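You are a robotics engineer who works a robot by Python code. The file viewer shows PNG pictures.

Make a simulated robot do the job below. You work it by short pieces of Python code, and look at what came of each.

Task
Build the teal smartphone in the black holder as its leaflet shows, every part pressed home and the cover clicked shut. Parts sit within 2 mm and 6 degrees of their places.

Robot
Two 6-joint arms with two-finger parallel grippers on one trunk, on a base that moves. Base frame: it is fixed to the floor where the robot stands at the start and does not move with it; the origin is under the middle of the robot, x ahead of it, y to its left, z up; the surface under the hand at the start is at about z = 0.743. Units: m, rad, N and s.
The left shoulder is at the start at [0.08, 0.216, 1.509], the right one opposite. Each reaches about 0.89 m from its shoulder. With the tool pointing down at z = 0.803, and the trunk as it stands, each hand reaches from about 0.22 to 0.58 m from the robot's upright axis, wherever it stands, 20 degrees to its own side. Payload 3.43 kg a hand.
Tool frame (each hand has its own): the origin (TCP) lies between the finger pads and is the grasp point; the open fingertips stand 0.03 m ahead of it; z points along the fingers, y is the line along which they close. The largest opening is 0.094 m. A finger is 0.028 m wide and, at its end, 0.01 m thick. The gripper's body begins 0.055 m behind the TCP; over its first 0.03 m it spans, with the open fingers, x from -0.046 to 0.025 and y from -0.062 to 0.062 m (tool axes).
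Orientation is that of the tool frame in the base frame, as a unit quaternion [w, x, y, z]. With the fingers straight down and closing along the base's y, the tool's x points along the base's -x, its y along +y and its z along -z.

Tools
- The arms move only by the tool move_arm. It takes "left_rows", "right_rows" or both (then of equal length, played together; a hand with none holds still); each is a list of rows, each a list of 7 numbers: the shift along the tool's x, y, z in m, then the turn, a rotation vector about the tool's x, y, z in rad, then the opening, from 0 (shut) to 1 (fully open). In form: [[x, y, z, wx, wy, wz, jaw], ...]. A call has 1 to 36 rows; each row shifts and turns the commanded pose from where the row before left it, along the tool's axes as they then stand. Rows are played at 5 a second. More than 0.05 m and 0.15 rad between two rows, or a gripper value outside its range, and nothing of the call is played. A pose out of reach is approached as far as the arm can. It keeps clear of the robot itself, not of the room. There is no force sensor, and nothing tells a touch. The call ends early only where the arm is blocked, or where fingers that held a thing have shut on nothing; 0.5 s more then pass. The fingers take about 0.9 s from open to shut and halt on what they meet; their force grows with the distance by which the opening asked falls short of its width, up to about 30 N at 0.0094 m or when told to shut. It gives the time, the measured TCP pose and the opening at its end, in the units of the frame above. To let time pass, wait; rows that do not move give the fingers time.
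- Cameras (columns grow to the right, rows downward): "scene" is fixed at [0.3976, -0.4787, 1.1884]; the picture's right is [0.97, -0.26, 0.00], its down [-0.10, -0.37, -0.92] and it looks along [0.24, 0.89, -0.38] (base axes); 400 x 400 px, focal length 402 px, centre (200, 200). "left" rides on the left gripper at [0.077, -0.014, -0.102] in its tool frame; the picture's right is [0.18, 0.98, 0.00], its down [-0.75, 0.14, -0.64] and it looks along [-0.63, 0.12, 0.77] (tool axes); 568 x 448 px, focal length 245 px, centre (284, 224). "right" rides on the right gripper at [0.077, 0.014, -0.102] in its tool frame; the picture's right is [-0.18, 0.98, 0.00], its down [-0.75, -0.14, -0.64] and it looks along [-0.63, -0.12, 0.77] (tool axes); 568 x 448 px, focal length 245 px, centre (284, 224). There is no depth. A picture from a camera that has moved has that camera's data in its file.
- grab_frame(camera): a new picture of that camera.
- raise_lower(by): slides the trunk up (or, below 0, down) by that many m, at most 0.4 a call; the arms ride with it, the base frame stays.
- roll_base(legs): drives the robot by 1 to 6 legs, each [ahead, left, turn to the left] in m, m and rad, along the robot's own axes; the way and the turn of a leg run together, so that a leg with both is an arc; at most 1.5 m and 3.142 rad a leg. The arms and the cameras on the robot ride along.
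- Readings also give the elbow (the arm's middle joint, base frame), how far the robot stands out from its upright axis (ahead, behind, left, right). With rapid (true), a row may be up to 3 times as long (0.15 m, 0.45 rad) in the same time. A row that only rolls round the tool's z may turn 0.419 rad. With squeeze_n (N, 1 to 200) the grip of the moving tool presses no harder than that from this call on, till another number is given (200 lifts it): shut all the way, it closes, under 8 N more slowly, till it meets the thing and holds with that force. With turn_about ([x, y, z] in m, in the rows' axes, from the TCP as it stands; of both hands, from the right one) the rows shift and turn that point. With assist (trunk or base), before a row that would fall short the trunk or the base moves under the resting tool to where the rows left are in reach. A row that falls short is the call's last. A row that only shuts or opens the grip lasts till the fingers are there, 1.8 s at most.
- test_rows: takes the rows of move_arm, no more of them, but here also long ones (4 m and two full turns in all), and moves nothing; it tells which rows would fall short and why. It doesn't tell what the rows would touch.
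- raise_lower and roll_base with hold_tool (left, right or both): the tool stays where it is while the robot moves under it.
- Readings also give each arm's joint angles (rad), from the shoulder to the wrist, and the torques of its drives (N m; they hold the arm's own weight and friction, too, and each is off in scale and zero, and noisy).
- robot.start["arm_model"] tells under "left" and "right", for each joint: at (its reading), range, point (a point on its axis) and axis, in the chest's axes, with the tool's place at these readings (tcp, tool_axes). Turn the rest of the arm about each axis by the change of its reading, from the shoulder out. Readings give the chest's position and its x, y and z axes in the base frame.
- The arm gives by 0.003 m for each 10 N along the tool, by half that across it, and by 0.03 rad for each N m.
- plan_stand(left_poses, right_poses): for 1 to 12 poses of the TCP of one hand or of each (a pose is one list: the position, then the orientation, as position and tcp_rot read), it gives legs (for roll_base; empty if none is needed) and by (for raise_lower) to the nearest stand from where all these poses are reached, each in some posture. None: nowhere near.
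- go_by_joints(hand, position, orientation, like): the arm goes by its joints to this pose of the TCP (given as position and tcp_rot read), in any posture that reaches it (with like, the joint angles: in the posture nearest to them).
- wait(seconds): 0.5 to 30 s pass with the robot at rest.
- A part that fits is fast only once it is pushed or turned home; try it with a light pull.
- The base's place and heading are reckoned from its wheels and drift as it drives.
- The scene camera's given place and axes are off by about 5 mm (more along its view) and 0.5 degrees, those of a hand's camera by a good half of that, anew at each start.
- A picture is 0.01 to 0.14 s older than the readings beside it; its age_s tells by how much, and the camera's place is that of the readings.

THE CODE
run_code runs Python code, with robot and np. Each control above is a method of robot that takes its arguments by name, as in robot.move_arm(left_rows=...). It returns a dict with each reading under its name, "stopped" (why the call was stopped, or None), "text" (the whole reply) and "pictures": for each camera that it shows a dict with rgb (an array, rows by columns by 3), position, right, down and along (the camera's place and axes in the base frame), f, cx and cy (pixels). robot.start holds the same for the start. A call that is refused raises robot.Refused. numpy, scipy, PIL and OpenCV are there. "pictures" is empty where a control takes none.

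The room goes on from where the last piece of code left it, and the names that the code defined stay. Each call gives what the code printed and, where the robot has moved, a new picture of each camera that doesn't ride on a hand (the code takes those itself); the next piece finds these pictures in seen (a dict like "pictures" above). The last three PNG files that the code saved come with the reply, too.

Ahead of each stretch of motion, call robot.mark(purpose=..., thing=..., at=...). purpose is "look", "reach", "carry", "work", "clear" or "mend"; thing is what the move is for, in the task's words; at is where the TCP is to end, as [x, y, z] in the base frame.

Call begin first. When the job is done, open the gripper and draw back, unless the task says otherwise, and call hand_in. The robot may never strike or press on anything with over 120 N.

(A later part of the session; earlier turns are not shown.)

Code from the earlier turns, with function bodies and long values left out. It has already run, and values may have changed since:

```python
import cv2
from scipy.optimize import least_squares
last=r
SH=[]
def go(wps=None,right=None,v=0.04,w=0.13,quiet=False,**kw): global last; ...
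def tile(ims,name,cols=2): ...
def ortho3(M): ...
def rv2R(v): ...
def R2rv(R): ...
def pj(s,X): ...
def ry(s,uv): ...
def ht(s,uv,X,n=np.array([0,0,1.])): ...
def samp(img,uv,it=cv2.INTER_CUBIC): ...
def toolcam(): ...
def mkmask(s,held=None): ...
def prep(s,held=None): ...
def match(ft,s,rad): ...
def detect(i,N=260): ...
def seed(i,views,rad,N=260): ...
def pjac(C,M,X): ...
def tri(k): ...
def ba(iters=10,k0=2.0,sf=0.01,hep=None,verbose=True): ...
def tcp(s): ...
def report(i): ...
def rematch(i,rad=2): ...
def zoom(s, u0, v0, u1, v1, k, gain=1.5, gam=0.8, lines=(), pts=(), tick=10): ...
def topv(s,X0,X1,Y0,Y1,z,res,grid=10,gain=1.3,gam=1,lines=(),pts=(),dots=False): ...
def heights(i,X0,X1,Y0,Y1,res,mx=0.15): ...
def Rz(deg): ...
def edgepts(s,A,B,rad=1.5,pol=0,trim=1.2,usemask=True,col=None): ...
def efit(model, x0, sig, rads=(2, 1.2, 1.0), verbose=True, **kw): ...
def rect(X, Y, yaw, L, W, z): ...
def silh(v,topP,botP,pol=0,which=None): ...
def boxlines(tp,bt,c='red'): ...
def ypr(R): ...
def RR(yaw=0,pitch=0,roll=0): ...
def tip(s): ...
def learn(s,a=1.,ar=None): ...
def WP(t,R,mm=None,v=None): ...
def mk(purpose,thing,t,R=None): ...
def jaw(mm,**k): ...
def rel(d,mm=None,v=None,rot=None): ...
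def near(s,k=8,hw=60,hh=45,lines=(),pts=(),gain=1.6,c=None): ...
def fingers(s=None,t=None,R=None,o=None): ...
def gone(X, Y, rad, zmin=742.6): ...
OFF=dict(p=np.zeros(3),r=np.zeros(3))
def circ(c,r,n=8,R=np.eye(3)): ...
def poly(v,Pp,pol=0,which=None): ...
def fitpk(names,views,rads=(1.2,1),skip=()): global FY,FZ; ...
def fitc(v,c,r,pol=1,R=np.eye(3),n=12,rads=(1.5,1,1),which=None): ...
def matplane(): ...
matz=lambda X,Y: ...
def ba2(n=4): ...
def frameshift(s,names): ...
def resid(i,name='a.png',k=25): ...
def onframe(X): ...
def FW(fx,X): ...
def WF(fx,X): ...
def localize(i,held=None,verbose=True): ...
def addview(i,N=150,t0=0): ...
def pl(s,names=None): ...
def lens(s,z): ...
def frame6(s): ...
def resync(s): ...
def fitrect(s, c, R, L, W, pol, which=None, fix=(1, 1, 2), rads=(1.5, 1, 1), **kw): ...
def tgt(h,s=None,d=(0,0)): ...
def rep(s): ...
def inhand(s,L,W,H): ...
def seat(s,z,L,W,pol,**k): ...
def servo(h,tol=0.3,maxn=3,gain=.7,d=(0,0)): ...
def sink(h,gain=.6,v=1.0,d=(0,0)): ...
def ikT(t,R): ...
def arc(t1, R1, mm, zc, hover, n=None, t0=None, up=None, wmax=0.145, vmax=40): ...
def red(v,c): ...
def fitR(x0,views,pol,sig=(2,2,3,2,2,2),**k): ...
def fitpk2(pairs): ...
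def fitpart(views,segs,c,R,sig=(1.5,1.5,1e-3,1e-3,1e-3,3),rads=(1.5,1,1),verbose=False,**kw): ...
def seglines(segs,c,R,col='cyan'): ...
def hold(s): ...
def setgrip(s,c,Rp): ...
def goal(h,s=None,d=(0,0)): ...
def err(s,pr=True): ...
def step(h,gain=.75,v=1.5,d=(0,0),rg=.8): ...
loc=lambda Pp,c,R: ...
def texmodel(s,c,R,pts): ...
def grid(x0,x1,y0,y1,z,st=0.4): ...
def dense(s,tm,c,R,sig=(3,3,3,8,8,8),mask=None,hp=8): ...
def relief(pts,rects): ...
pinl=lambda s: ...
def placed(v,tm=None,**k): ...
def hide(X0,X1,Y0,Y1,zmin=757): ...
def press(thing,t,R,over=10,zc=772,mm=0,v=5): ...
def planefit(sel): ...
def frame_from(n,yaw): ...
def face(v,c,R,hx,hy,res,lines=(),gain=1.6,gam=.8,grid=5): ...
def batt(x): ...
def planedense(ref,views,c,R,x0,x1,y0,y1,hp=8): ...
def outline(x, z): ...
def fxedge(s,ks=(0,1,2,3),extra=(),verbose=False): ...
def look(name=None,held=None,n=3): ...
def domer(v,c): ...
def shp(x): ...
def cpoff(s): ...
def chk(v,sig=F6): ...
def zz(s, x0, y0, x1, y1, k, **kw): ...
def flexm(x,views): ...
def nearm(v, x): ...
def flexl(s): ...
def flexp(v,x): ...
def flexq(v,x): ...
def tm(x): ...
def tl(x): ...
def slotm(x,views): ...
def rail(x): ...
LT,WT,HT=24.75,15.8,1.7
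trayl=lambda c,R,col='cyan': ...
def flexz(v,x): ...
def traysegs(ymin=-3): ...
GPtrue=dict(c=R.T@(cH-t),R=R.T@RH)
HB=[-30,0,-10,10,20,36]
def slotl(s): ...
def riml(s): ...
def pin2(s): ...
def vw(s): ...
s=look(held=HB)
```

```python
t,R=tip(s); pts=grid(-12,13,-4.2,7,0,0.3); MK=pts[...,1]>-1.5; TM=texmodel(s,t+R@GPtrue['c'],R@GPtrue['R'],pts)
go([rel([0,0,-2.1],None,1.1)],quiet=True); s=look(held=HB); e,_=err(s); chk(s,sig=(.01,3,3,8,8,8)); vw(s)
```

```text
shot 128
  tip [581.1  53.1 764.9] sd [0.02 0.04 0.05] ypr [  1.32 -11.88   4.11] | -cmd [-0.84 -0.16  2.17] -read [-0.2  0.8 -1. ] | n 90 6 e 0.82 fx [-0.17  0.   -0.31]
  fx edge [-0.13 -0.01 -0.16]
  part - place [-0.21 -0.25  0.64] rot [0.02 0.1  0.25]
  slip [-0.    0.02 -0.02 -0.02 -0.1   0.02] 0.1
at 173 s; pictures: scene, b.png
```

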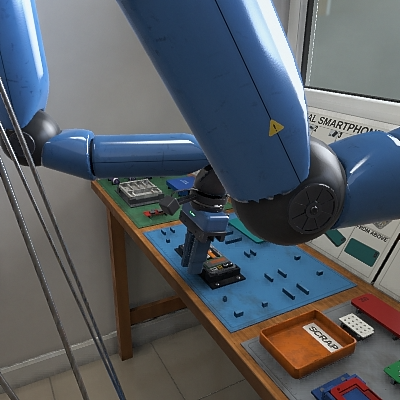

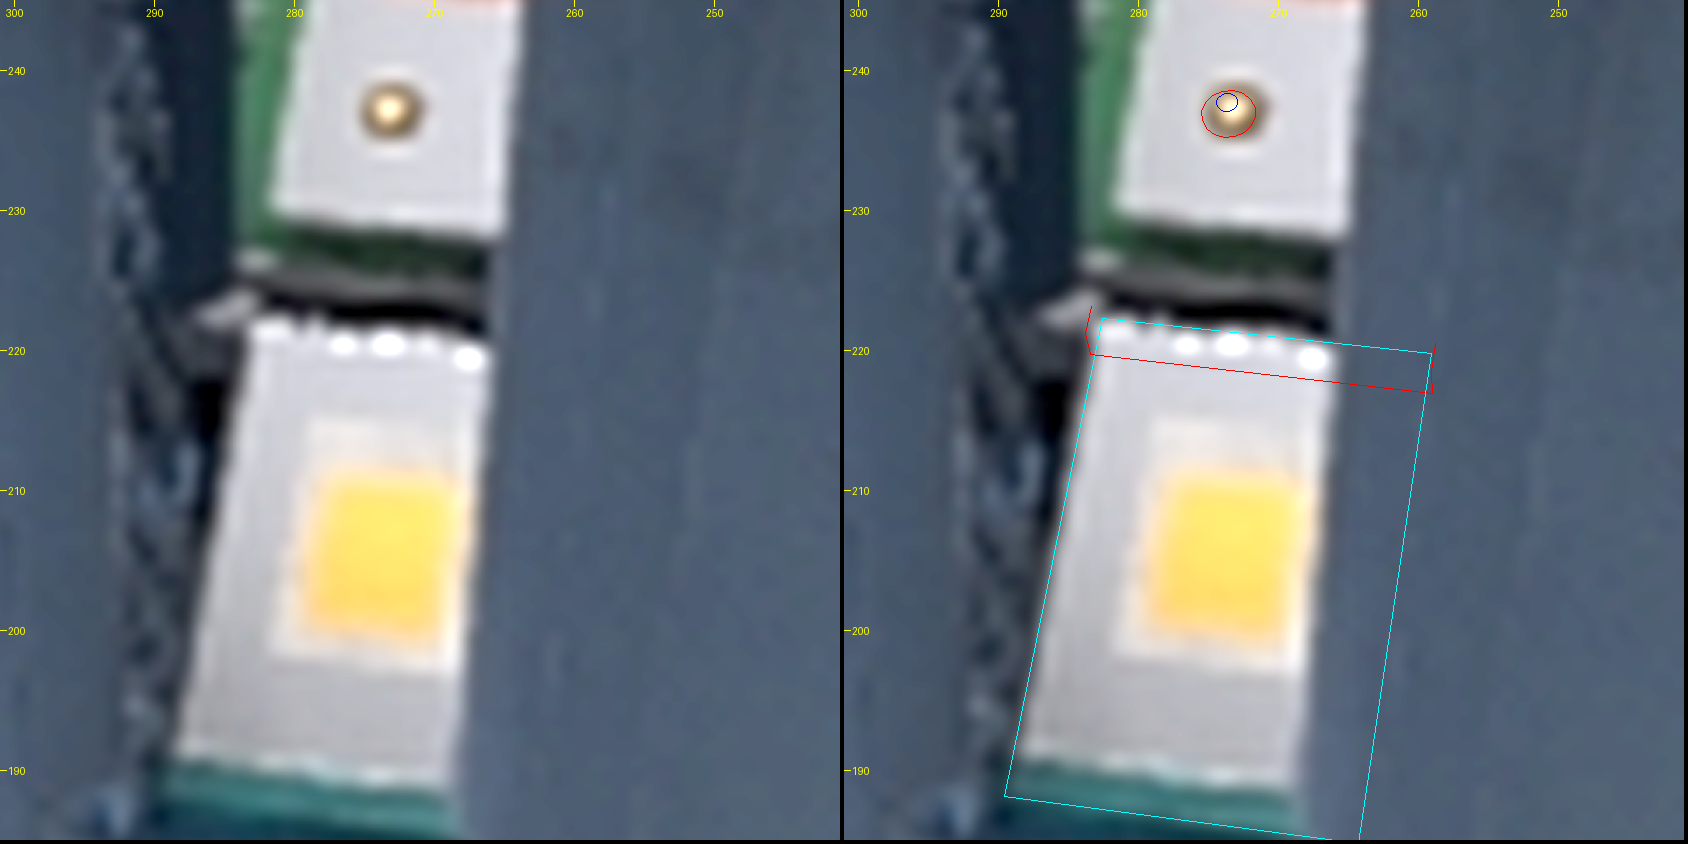

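```python
t,R=tip(s); mk('work','SIM tray',t+[12,0,-0.6],R)
go([rel([0.2,0,-0.4]),rel([3.5,0.03,-0.4],None,1.2)],quiet=True); s=look(held=HB); e,_=err(s); chk(s,sig=(3,3,.01,8,8,8)); print(last['left_opening'],last['stopped'],last['left_joint torques']); vw(s)
```

```text
shot 129
  tip [585.19  53.59 764.54] sd [0.02 0.03 0.04] ypr [  1.32 -11.87   4.12] | -cmd [-0.25  0.3   2.22] -read [-0.6  0.1 -1.4] | n 106 6 e 0.84 fx [ 0.02  0.05 -0.34]
  fx edge [ 0.31  0.43 -0.61]
  part - place [3.88 0.26 0.29] rot [0.02 0.09 0.25]
  slip [-0.54 -0.04 -0.    2.    7.5   0.82] 0.3
0.0157 None [0.0, 6.8, -0.81, 6.02, 0.31, -0.6, -0.11]
at 174 s; pictures: scene, b.png
```

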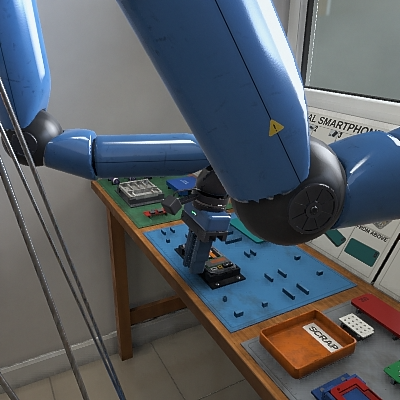

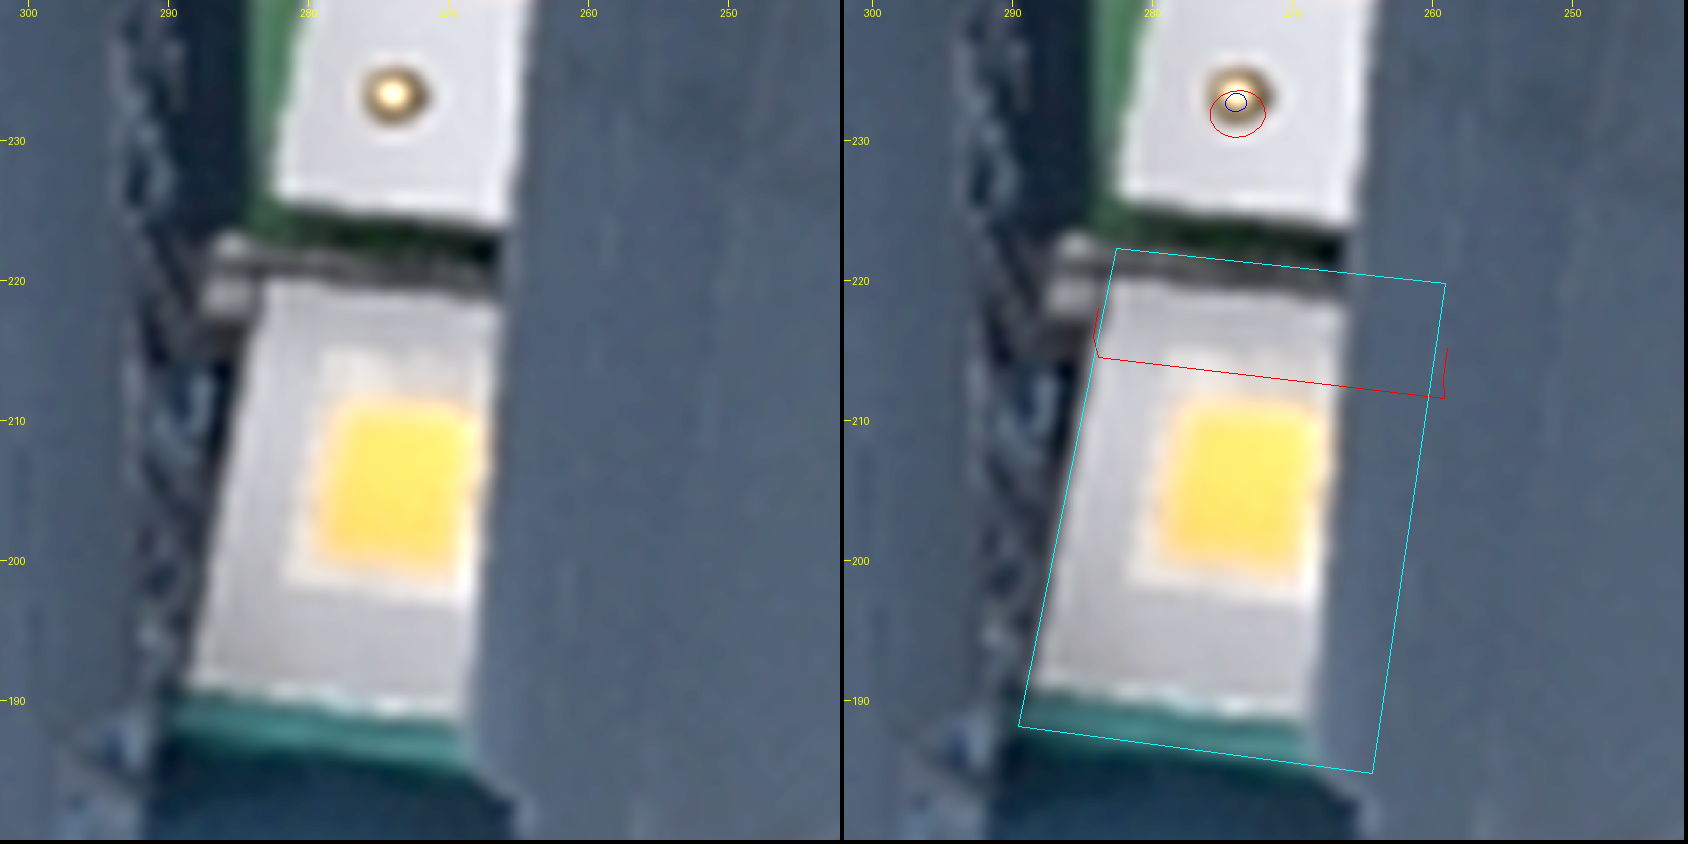

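```python
FXFIX=np.array([0.45,0.2,0.1])
go([rel([8.4,0.1,-0.5],None,1.7)],quiet=True); s=look(held=HB); e,_=err(s); print(last['left_opening'],last['stopped'],last['left_joint torques']); vw(s)
```

```text
shot 130
  tip [593.2   53.29 763.41] sd [0.02 0.03 0.04] ypr [  1.32 -11.88   4.13] | -cmd [-0.63 -0.1   1.58] -read [ 0.6 -1.  -0.7] | n 115 7 e 0.84 fx [ 0.18  0.04 -0.17]
  fx edge [ 0.26  0.17 -0.18]
  part - place [11.08 -0.12 -0.85] rot [ 0.04  0.11 -0.08]
0.0157 None [-0.61, 7.28, -0.85, 5.62, 0.39, -0.34, -0.06]
at 175 s; pictures: scene, b.png
```

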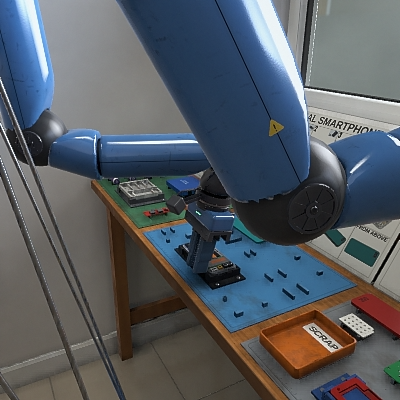

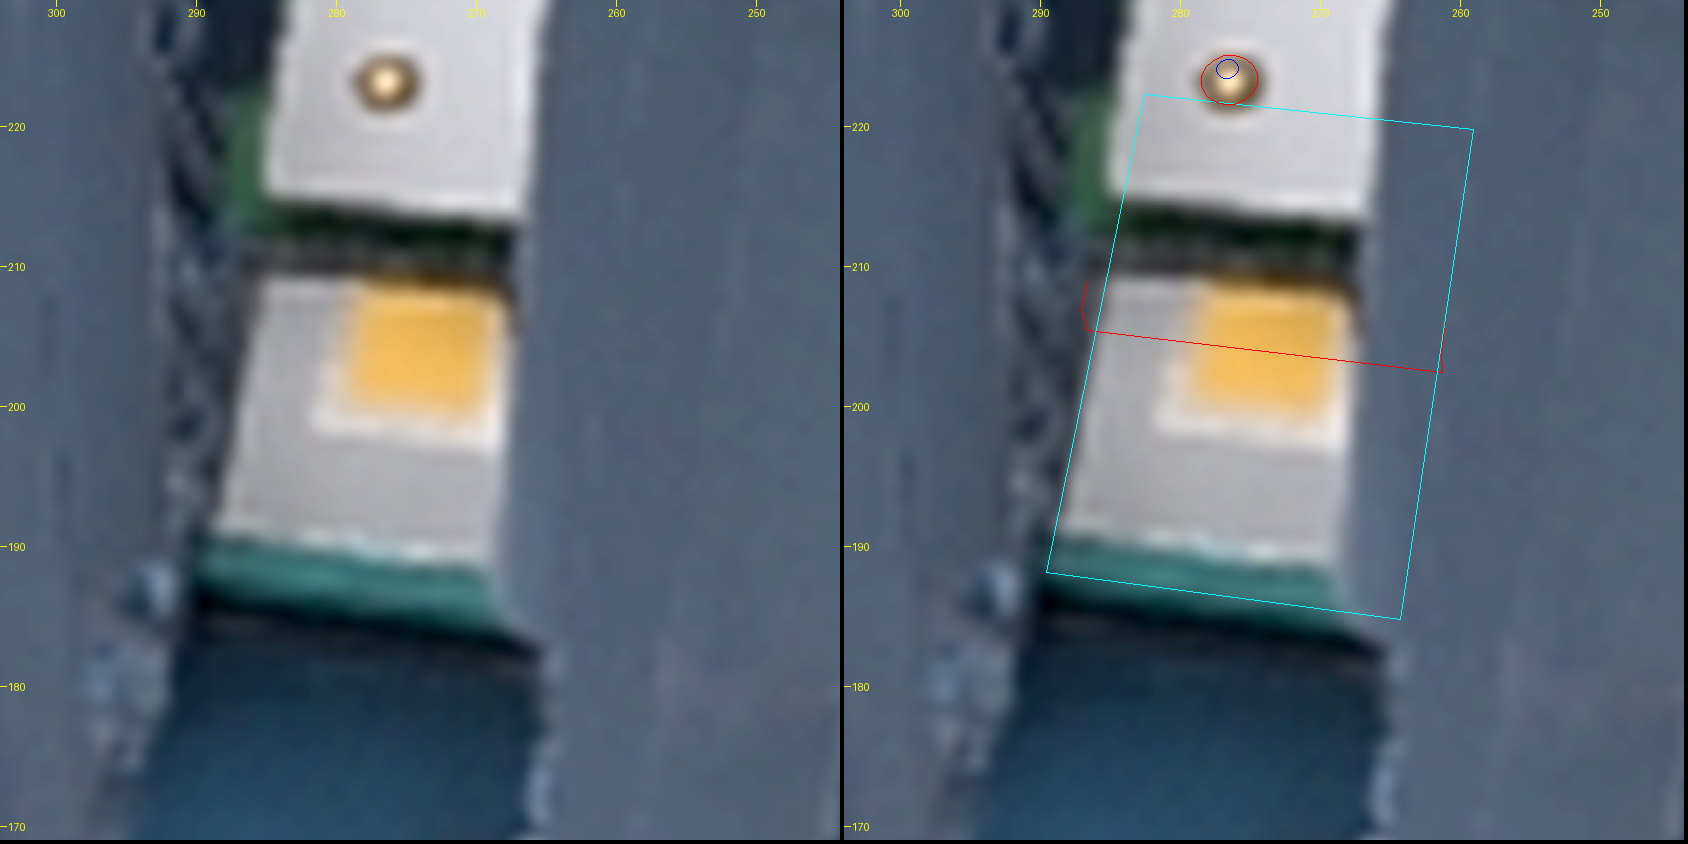

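```python
FXFIX=np.array([0.3,0.1,-0.05]); learn(s,1,0); OFF['p']=np.array([-0.6,0.1,1.85]); RP=RR(0.7,0)
mk('work','SIM tray',[594.5,54,759.8],RP)
go([(None,None,19/94),rel([-15,0.2,0.2],None,8),WP([578.5,53.8,759.8],RP,10,20),(None,None,0)],squeeze_n=30)
s=look(held=None); 
tile([near(s,9,50,45,lines=L,c=np.array([600,54,762.]),gain=2.2) for L in ((),slotl(s)[:1]+pin2(s)+fingers(s))],'b.png',2)
```

```text
left t 177.0 n 6 T [0.5801 0.0536 0.7898] err mm [ 1.  -0.1  2.1] deg [ 0.03 -0.09  0.18] open 0.0149  
shot 131
  tip [578.84  53.03 759.72] sd [0.03 0.04 0.05] ypr [0.96 0.16 0.09] | -cmd [-0.26 -0.67  1.77] -read [0.1 0.6 0.2] | n 74 5 e 0.82 fx [0.4  0.17 0.17]
  fx edge [ 0.1   0.28 -0.08]
at 177 s; pictures: scene, b.png
```

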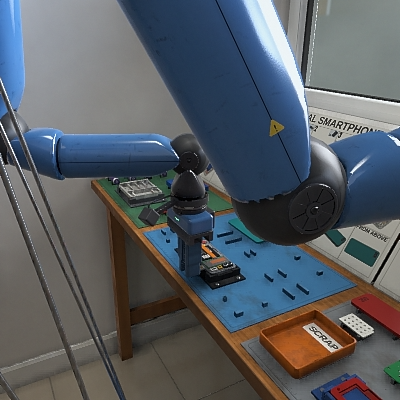

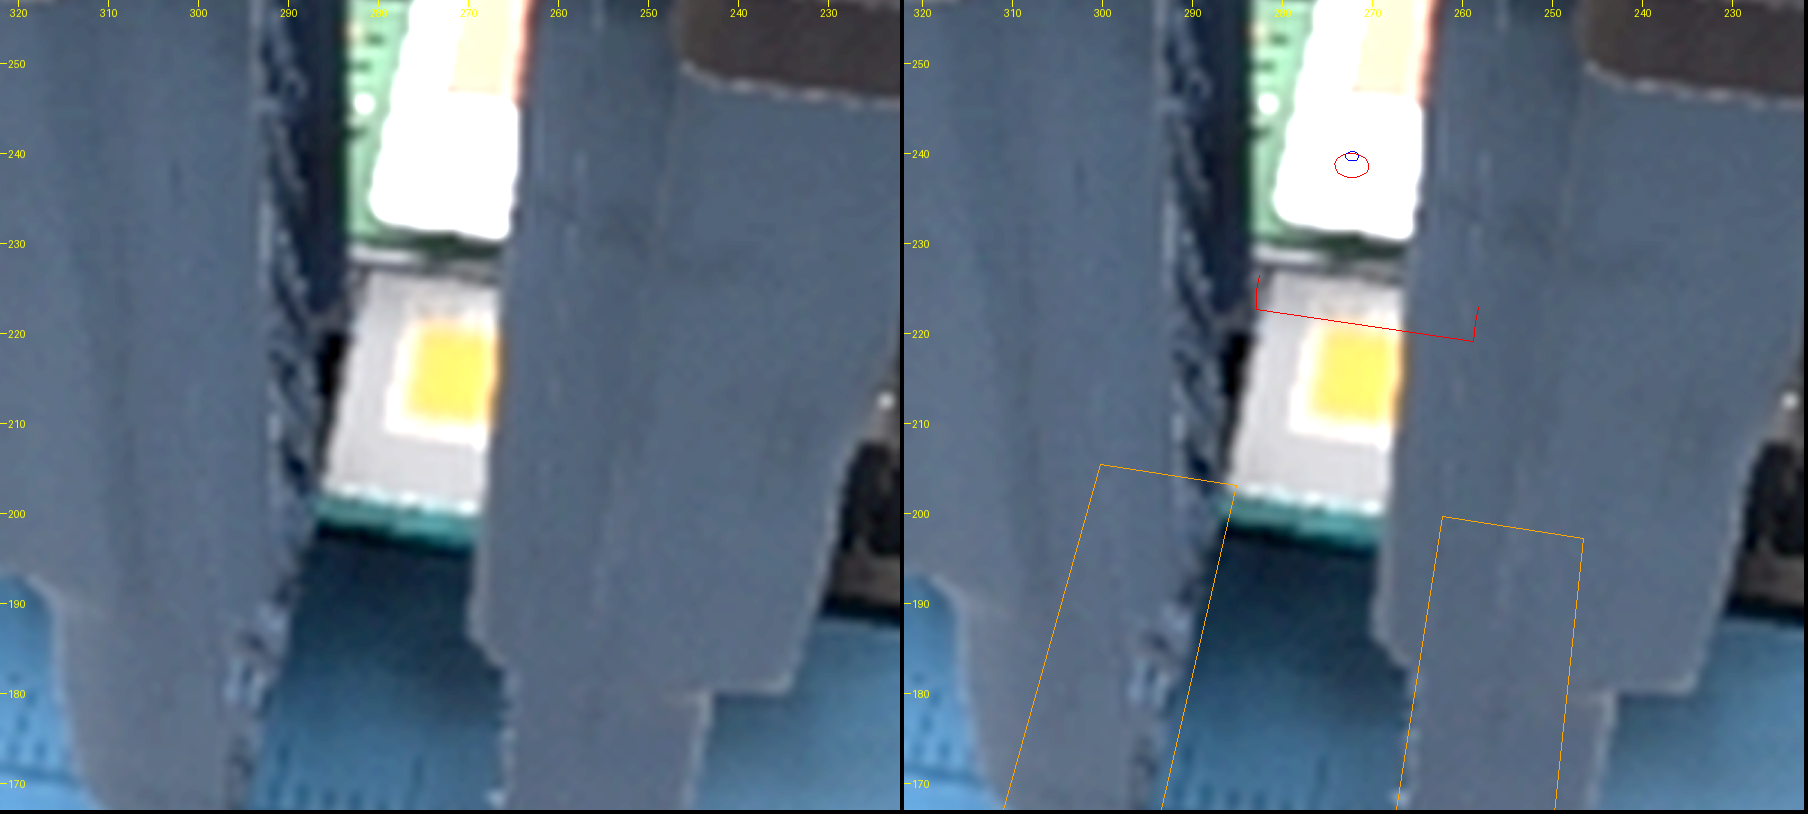

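```python
s=SH[131]
def trayfit(v,x0,verbose=True):
    def pose(x):
        R=Rz(x[2])@rv2R(np.radians([x[4],x[3],0])); e=np.array([608.3,x[1],762.6]); return e+R@[x[0],0,0],R
    out=[]
    A=lambda *a: np.array(a,float)
    gs=[(A(4.36,-2,.6),A(4.36,3.07,.6),-1),(A(4.36,3.07,.6),A(-3.38,3.07,.6),-1),(A(-3.38,3.07,.6),A(-3.38,-2,.6),-1)]
    rs=[(A(-10.45,7.5,0),A(-10.45,-3.5,0),-1),(A(4,7.8,0),A(-9,7.8,0),-1)]
    x=np.array(x0,float)
    for rad in (2,1.2,1,1):
        c,R=pose(x); E=[(a,b,edgepts(v,c+R@a,c+R@b,rad,p,0.8,False,col)) for L,col in((gs,[1,0,-1]),(rs,[1,0,0])) for a,b,p in L]
        def f(x):
            c,R=pose(x); return np.concatenate([(pj(v,(a+e[0][:,None]*(b-a))@R.T+c)-e[1])@e[2]/.2 for a,b,e in E if e is not None]+[[x[4]/2]])
        x=least_squares(f,x,loss='soft_l1').x
    c,R=pose(x); print(x.round(2),'rear',(c-R[:,0]*LT/2).round(2),'nose',(c+R[:,0]*LT/2).round(2)); return c,R
trayfit(SH[128],[-12,53.8,.7,2,0]); trayfit(SH[129],[-8,54.2,.7,2,0]); c,Rp=trayfit(s,[-7,54,.7,-2,0])
near(s,16,26,26,lines=slotl(s)[:1]+trayl(c,Rp)+fingers(s),c=np.array([602,54,762.]),gain=1.4).save('b.png')
```

```text
[-11.88  54.17   1.76   1.81   1.46] rear [584.06  53.41 763.36] nose [608.79  54.18 762.58]
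[-7.88 54.49  1.82  1.71  1.89] rear [588.07  53.84 763.2 ] nose [612.79  54.63 762.47]
[-6.36 53.85  1.66 -7.77  2.38] rear [589.74  53.37 760.07] nose [614.26  54.01 763.41]
at 177 s; pictures: b.png
```

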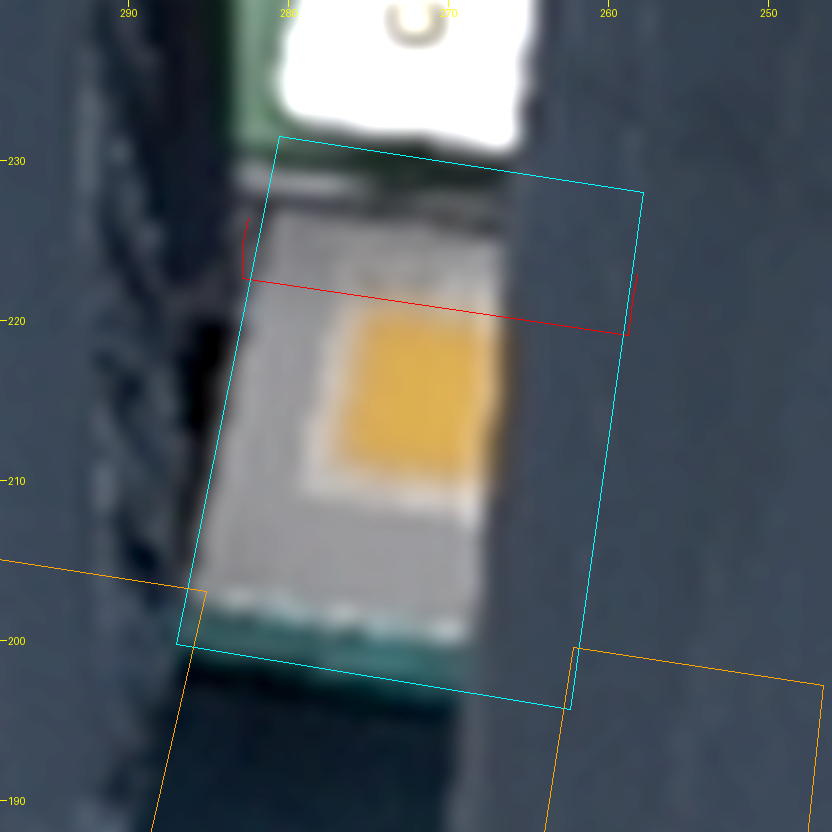

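```python
t,R=tip(s); piv=np.array([608.3,54,760.9]); Q=rv2R(np.radians([0,6.7,0])); d=piv+Q@(t-piv)-t; print(d)
GPtrue=dict(c=R.T@(c-t),R=R.T@Rp)
mk('mend','SIM tray',t+d+[14.5,0,0],Q@R)
go([rel(d+[0,0.3,0.1],None,2,[0,6.7,0])],squeeze_n=5,quiet=True); HB=[-40,-8,-10,10,20,36]; s=look(held=HB); print(last['left_opening'])
t,R=tip(s); c=t+R@GPtrue['c']; Rp=R@GPtrue['R']; print('held model rear',(c-Rp[:,0]*LT/2).round(2),'nose',(c+Rp[:,0]*LT/2).round(2))
c2,Rp2=trayfit(s,[-6.4,54,.7,0,0])
near(s,16,26,26,lines=slotl(s)[:1]+trayl(c,Rp)+pin2(s),c=np.array([604,54,762.]),gain=1.4).save('b.png')
```

```text
[0.06403957 0.         3.44571446]
shot 132
  tip [578.53  54.07 763.8 ] sd [0.02 0.04 0.05] ypr [ 0.86 -6.29  0.08] | -cmd [-0.63  0.07  2.3 ] -read [-1.   0.7 -0.6] | n 83 5 e 0.86 fx [ 0.22  0.11 -0.06]
  fx edge [ 0.3   0.46 -0.14]
0.0155
held model rear [589.41  54.39 762.91] nose [614.15  54.99 763.48]
[-5.69 54.72  0.45 -1.03  1.88] rear [590.24  54.59 762.28] nose [614.98  54.77 762.72]
at 178 s; pictures: scene, b.png
```

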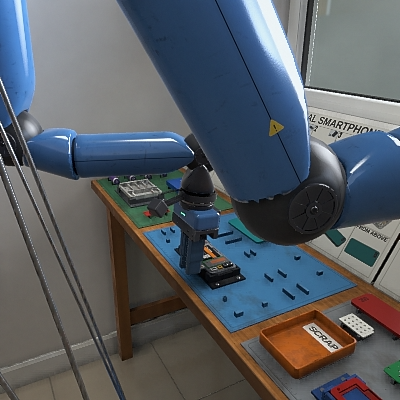

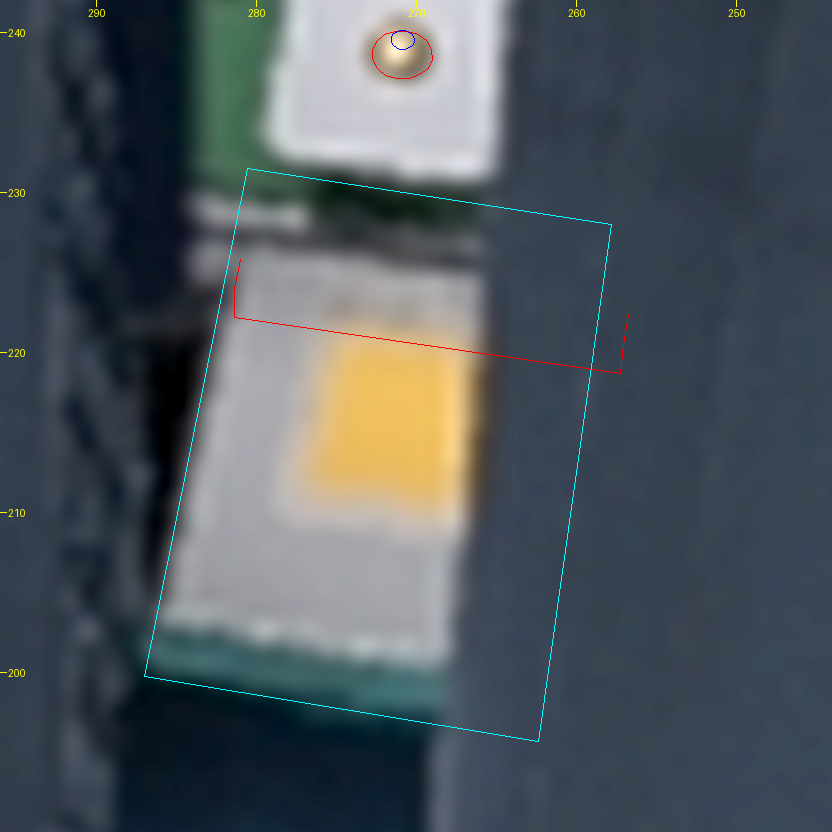

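```python
FXFIX=np.array([0.3,0.3,-0.1]); t,R=tip(s); mk('work','SIM tray',t+[15,0,0],R)
go([rel([8.5,-0.1,0],None,2.2)],quiet=True); s=look(held=HB); print(last['left_opening'],last['stopped'],last['left_joint torques'])
t,R=tip(s); c=t+R@GPtrue['c']; Rp=R@GPtrue['R']; print('held model rear',(c-Rp[:,0]*LT/2).round(2),'nose',(c+Rp[:,0]*LT/2).round(2))
near(s,16,26,26,lines=slotl(s)[:1]+trayl(c,Rp)+pin2(s),c=np.array([608,54,762.]),gain=1.6).save('b.png')
```

```text
shot 133
  tip [587.5   54.41 763.77] sd [0.02 0.03 0.04] ypr [ 0.84 -6.3   0.05] | -cmd [-0.17  0.51  2.27] -read [ 0.6 -0.3 -0.7] | n 111 6 e 0.85 fx [ 0.25  0.09 -0.04]
  fx edge [ 0.28  0.44 -0.25]
0.0156 None [0.52, 5.43, -0.8, 5.97, 0.19, -0.48, -0.1]
held model rear [598.37  54.72 762.88] nose [623.11  55.31 763.44]
at 179 s; pictures: scene, b.png
```

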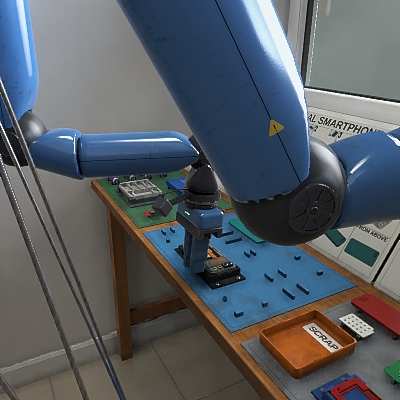

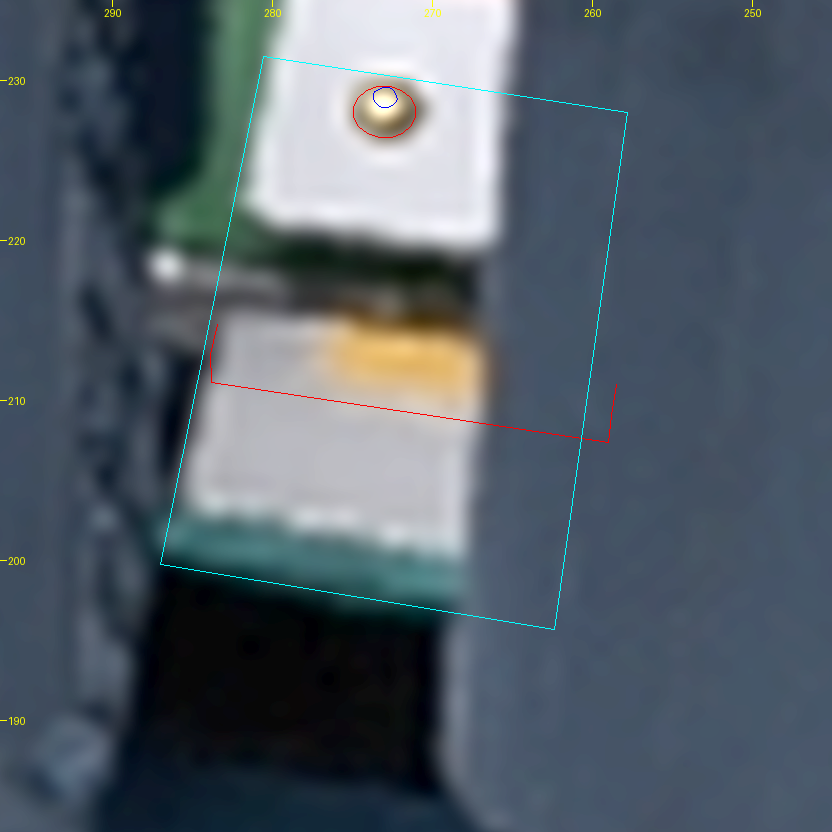

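```python
go([rel([5.5,-0.2,-0.1],None,2.8),(None,None,22/94)],quiet=True); s=look(held=HB); print(last['left_opening'],last['stopped'],last['left_joint torques'])
t,R=tip(s); c=t+R@GPtrue['c']; Rp=R@GPtrue['R']; print('held model rear',(c-Rp[:,0]*LT/2).round(2),'nose',(c+Rp[:,0]*LT/2).round(2))
near(s,16,26,26,lines=slotl(s)[:1]+trayl(c,Rp)+pin2(s),c=np.array([608,54,762.]),gain=1.8).save('b.png')
```

```text
shot 134
  tip [592.75  53.97 763.67] sd [0.02 0.03 0.04] ypr [ 0.83 -6.35 -0.1 ] | -cmd [-0.42  0.27  2.27] -read [ 0.   1.  -0.9] | n 107 6 e 0.86 fx [ 0.27  0.14 -0.08]
  fx edge [ 0.34  0.43 -0.16]
0.0235 None [-0.23, 5.85, -0.83, 5.71, 0.35, -0.37, -0.06]
held model rear [603.62  54.29 762.77] nose [628.36  54.88 763.32]
at 181 s; pictures: scene, b.png
```

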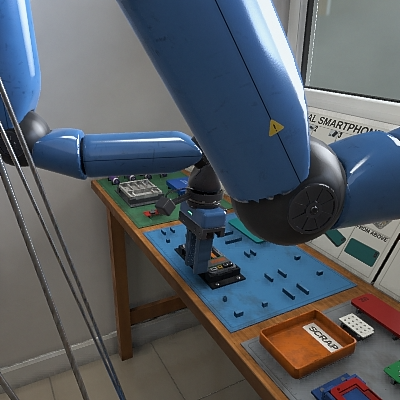

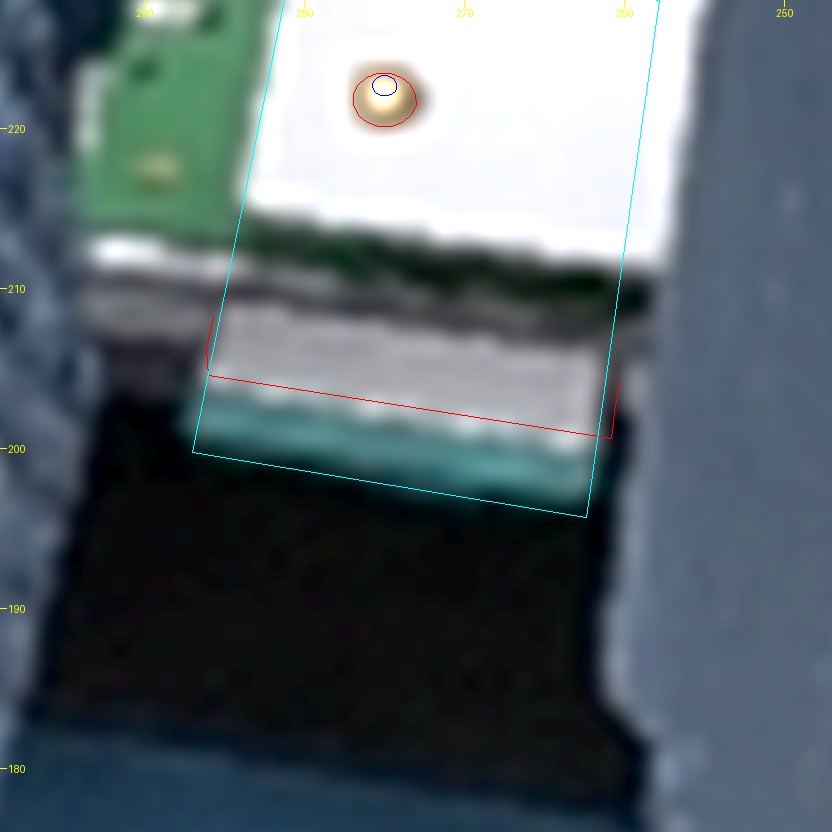

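```python
OFF['p']=np.array([-0.4,0.0,1.9]); OFF['r']=np.zeros(3); RP=RR(0.55,0)
mk('work','SIM tray',[594.5,53.9,760.0],RP)
go([rel([-6.5,0,0],None,7),WP([586.2,53.9,760.0],RP,9,20),(None,None,9/94)],squeeze_n=30,quiet=True); s=look(held=HB); print(last['left_opening'])
im0=near(s,16,26,26,lines=slotl(s)[:1]+pin2(s),c=np.array([608,54,762.]),gain=2.2)
if last['left_opening']<0.0115:
    go([WP([593.5,53.9,760.0],RP,9,3),WP([598.5,53.9,760.0],RP,9,2)]); s=look(held=HB); print(last['left_joint torques'])
    if last['stopped']: resync(s)
tile([im0,near(s,16,26,26,lines=slotl(s)[:1]+pin2(s),c=np.array([608,54,762.]),gain=2.6)],'b.png',2)
```

```text
shot 135
  tip [585.48  54.19 760.55] sd [0.02 0.03 0.04] ypr [0.79 0.09 0.13] | -cmd [-1.12  0.29  2.45] -read [ 0.1 -0.5  0.2] | n 98 7 e 0.95 fx [ 0.4   0.38 -0.07]
  fx edge [ 0.27  0.5  -0.23]
0.0093
left t 183.6 n 6 T [0.5962 0.0566 0.7911] err mm [-2.7  2.7  3.2] deg [0.02 0.23 0.42] open 0.0094  
shot 136
  tip [595.19  54.95 760.21] sd [0.02 0.03 0.04] ypr [ 0.79 -0.29  0.13] | -cmd [-3.71  1.05  2.11] -read [-0.  -0.3 -0.3] | n 118 8 e 0.85 fx [ 0.46  0.38 -0.01]
  fx edge [ 0.29  0.41 -0.23]
[1.04, 7.83, -0.8, 6.64, -0.15, 1.15, -0.11]
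at 184 s; pictures: scene, b.png
```

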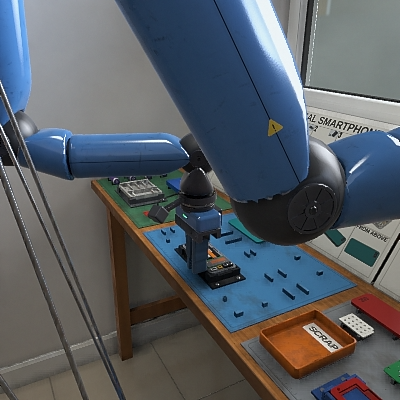

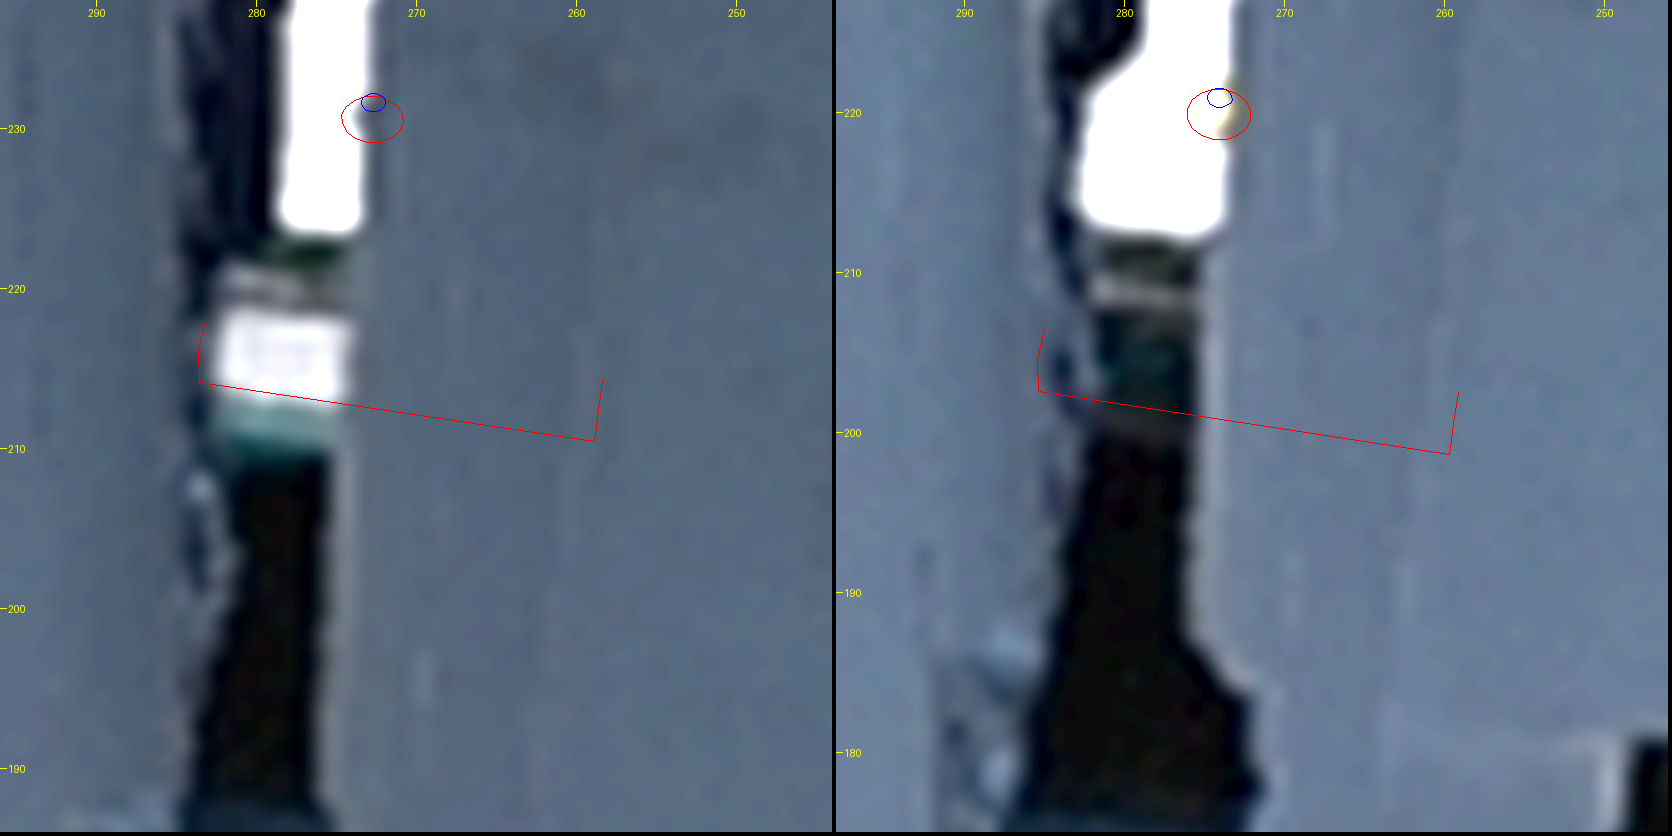

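```python
Pc=np.array([805,167,756.])
def visfrac(v):
    P=grid(775,836,100,234,756,6).reshape(-1,3); u=pj(v,P); ok=(u[:,0]>1)&(u[:,0]<567)&(u[:,1]>1)&(u[:,1]<447)
    return (ok&(samp(v['mask'],u[None],cv2.INTER_NEAREST)[0]>0)).mean()
print([(i,round(visfrac(v),2),round(np.linalg.norm(Pc-v['C']))) for i,v in enumerate(SH) if 'mask' in v and visfrac(v)>0.25])
tile([topv(i,755,850,88,245,756,0.18,gain=1.8,gam=.8) for i in (3,43,92,94,6,118)],'a.png',2)
```

```text
[(3, np.float64(0.96), 252), (6, np.float64(0.28), 257), (43, np.float64(1.0), 166), (44, np.float64(0.99), 157), (45, np.float64(1.0), 157), (87, np.float64(0.74), 257), (88, np.float64(0.71), 255), (89, np.float64(0.71), 255), (90, np.float64(0.68), 254), (91, np.float64(0.68), 254), (92, np.float64(0.69), 254), (114, np.float64(0.45), 229), (115, np.float64(0.42), 226), (116, np.float64(0.42), 226), (117, np.float64(0.42), 225), (118, np.float64(0.42), 225)]
at 184 s; pictures: a.png
```

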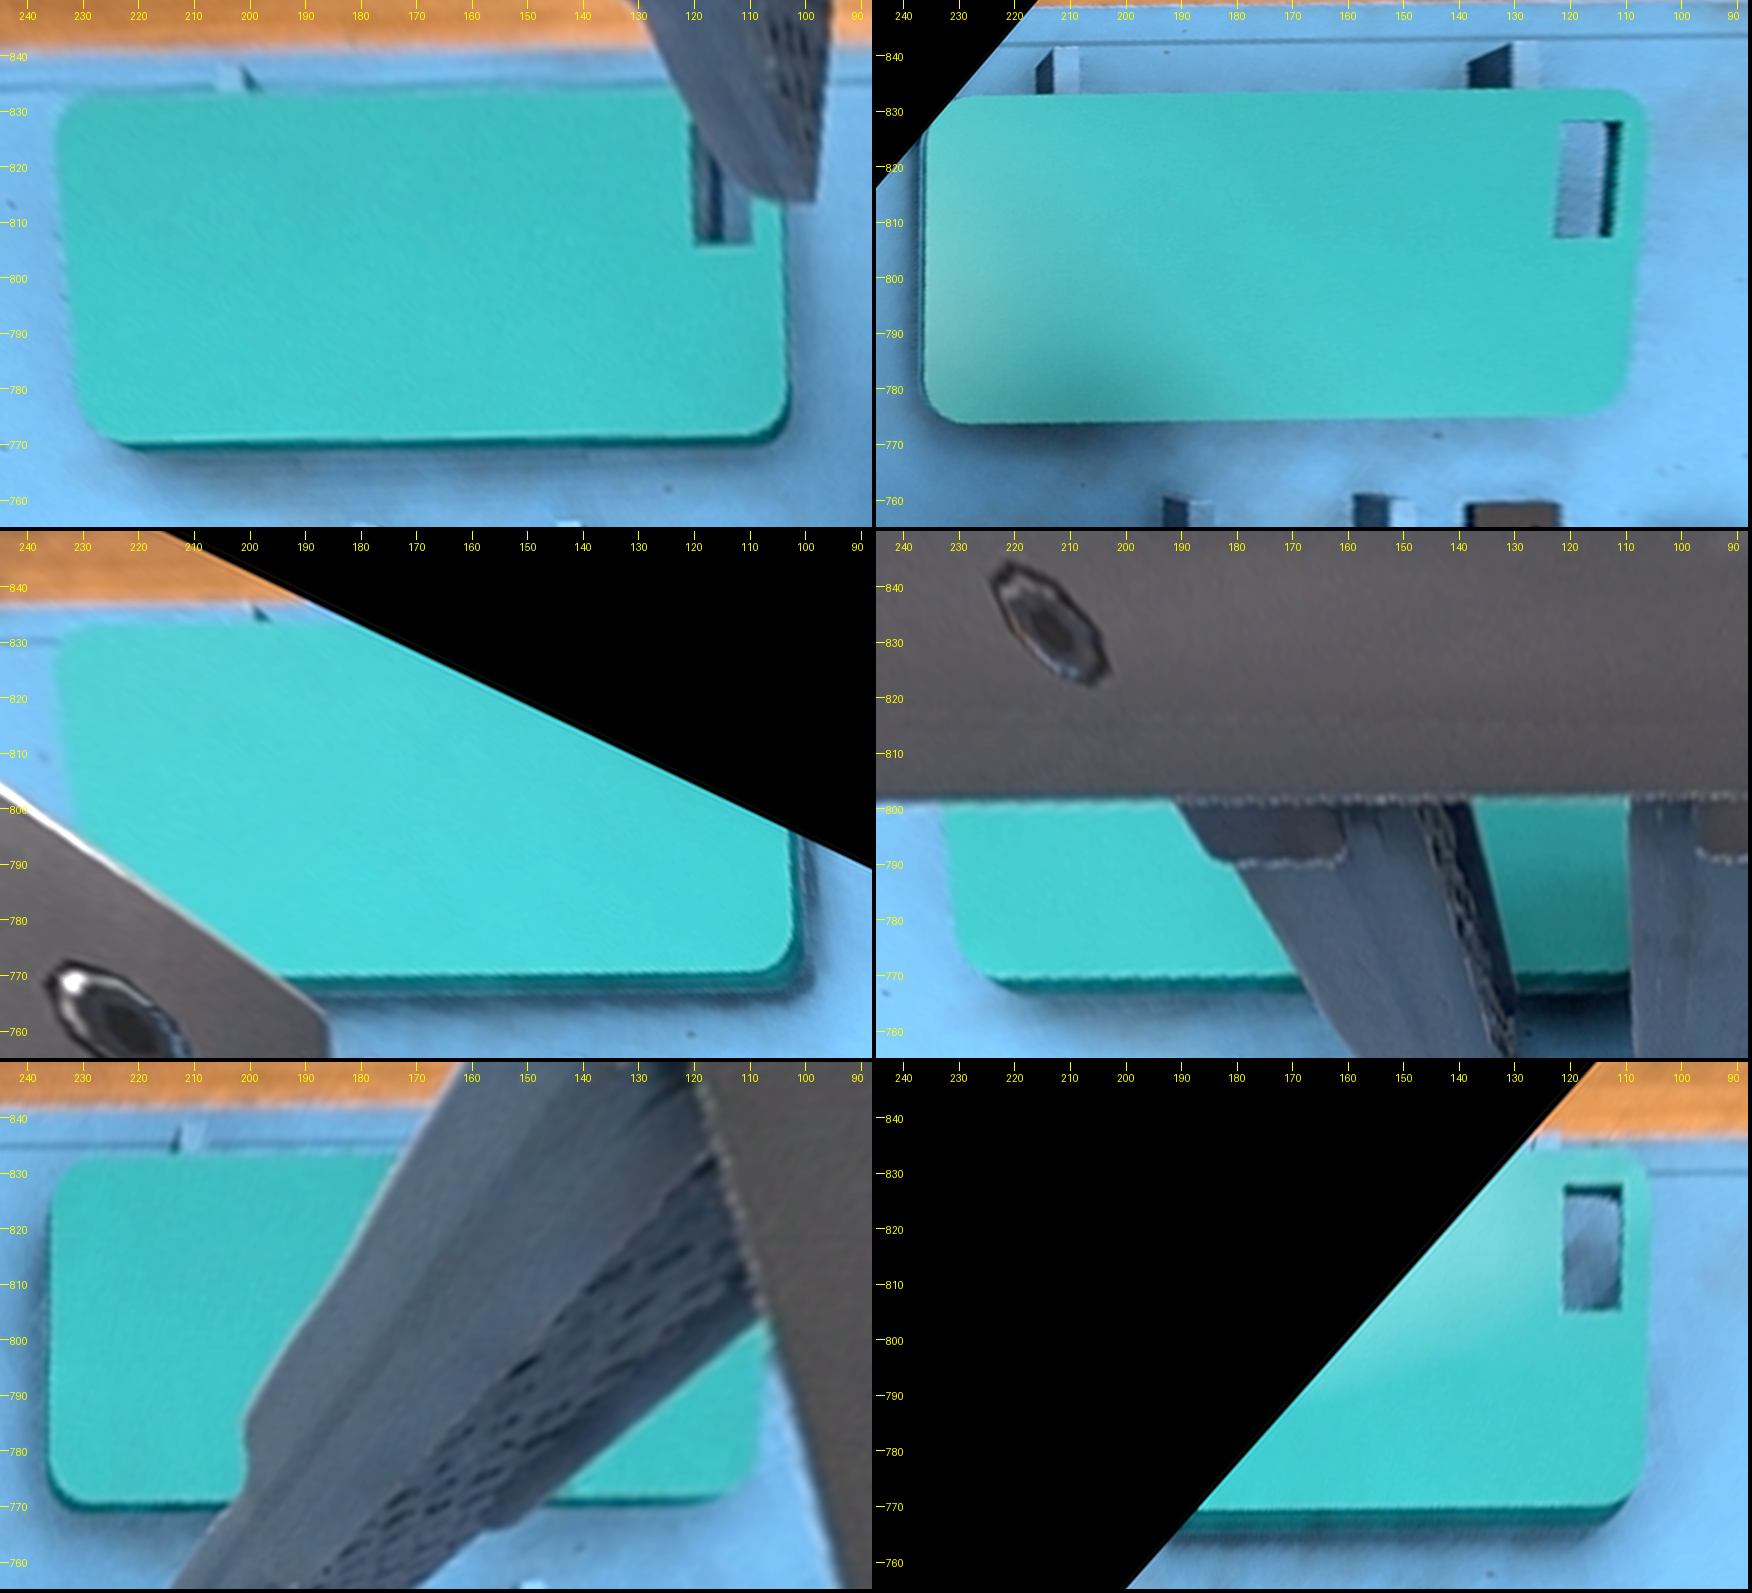

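```python
def cpose(x): return np.array(x[:3]),Rz(x[3])@rv2R(np.radians([x[4],x[5],0]))
def cedges(W,L,m=10):
    A=lambda *a: np.array(a,float)
    return [(A(W/2,-L/2+m,0),A(W/2,L/2-m,0)),(A(W/2-m,L/2,0),A(-W/2+m,L/2,0)),(A(-W/2,L/2-m,0),A(-W/2,-L/2+m,0)),(A(-W/2+m,-L/2,0),A(W/2-m,-L/2,0))]
def cm(x,views):
    c,R=cpose(x); return [(v,c+R@a,c+R@b,-1) for v in views for a,b in cedges(x[6],x[7])]
CV=[3,6,43,44,87,92,93,94,114,118,119]
xC=efit(lambda x:cm(x,CV),[803.8,170.3,754,0.7,0,-4,59.3,130.8],[3,3,3,3,3,3,2,2],col=[-.5,1,-.3],rads=(2.5,1.5,1,1))
cC,RC=cpose(xC)
def covl(c,R,W=59.3,L=130.8,col='red',z=0): return [(rect(0,0,0,W,L,z)@R.T+c,col)]
tile([face(i,cC,RC,40,74,0.17,lines=covl(cC,RC,*xC[6:8]),gain=1.8) for i in (3,43,92,118)],'a.png',2)
tile([near(SH[i],10,40,25,c=cC+RC@p,gain=2.4) for i,p in ((44,[20,65,0]),(44,[-20,65,0]),(118,[-30,-55,0]),(92,[-30,-55,0]),(94,[-30,50,0]),(44,[15,-55,0]))],'b.png',2)
```

```text
fit [803.74 170.17 753.81   0.75   0.06  -5.14  59.34 130.72] sd [0.01 0.01 0.01 0.01 0.01 0.02 0.01 0.01]
   edge res px [(0.21, 88), (0.13, 46), (-0.11, 141), (-0.06, 28), (-0.15, 32), (0.03, 41), (-0.0, 37), (0.14, 1), (0.06, 185), (-0.08, 108), (-0.0, 145), (0.05, 66), (-0.01, 197), (0.0, 118), (0.0, 152), (0.13, 70), (0.02, 65), (-0.06, 26), (-0.0, 92), (-0.09, 34), (-0.28, 47), (0.01, 23), (0.09, 89), (-0.06, 27), None, (0.19, 25), (-0.14, 73), None, None, (0.02, 16), (-0.06, 75), None, (-0.48, 32), None, (0.11, 197), (-0.02, 48), (-0.29, 31), None, (0.05, 191), (0.0, 50), None, (0.22, 7), (-0.23, 73), None]
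at 184 s; pictures: a.png, b.png
```

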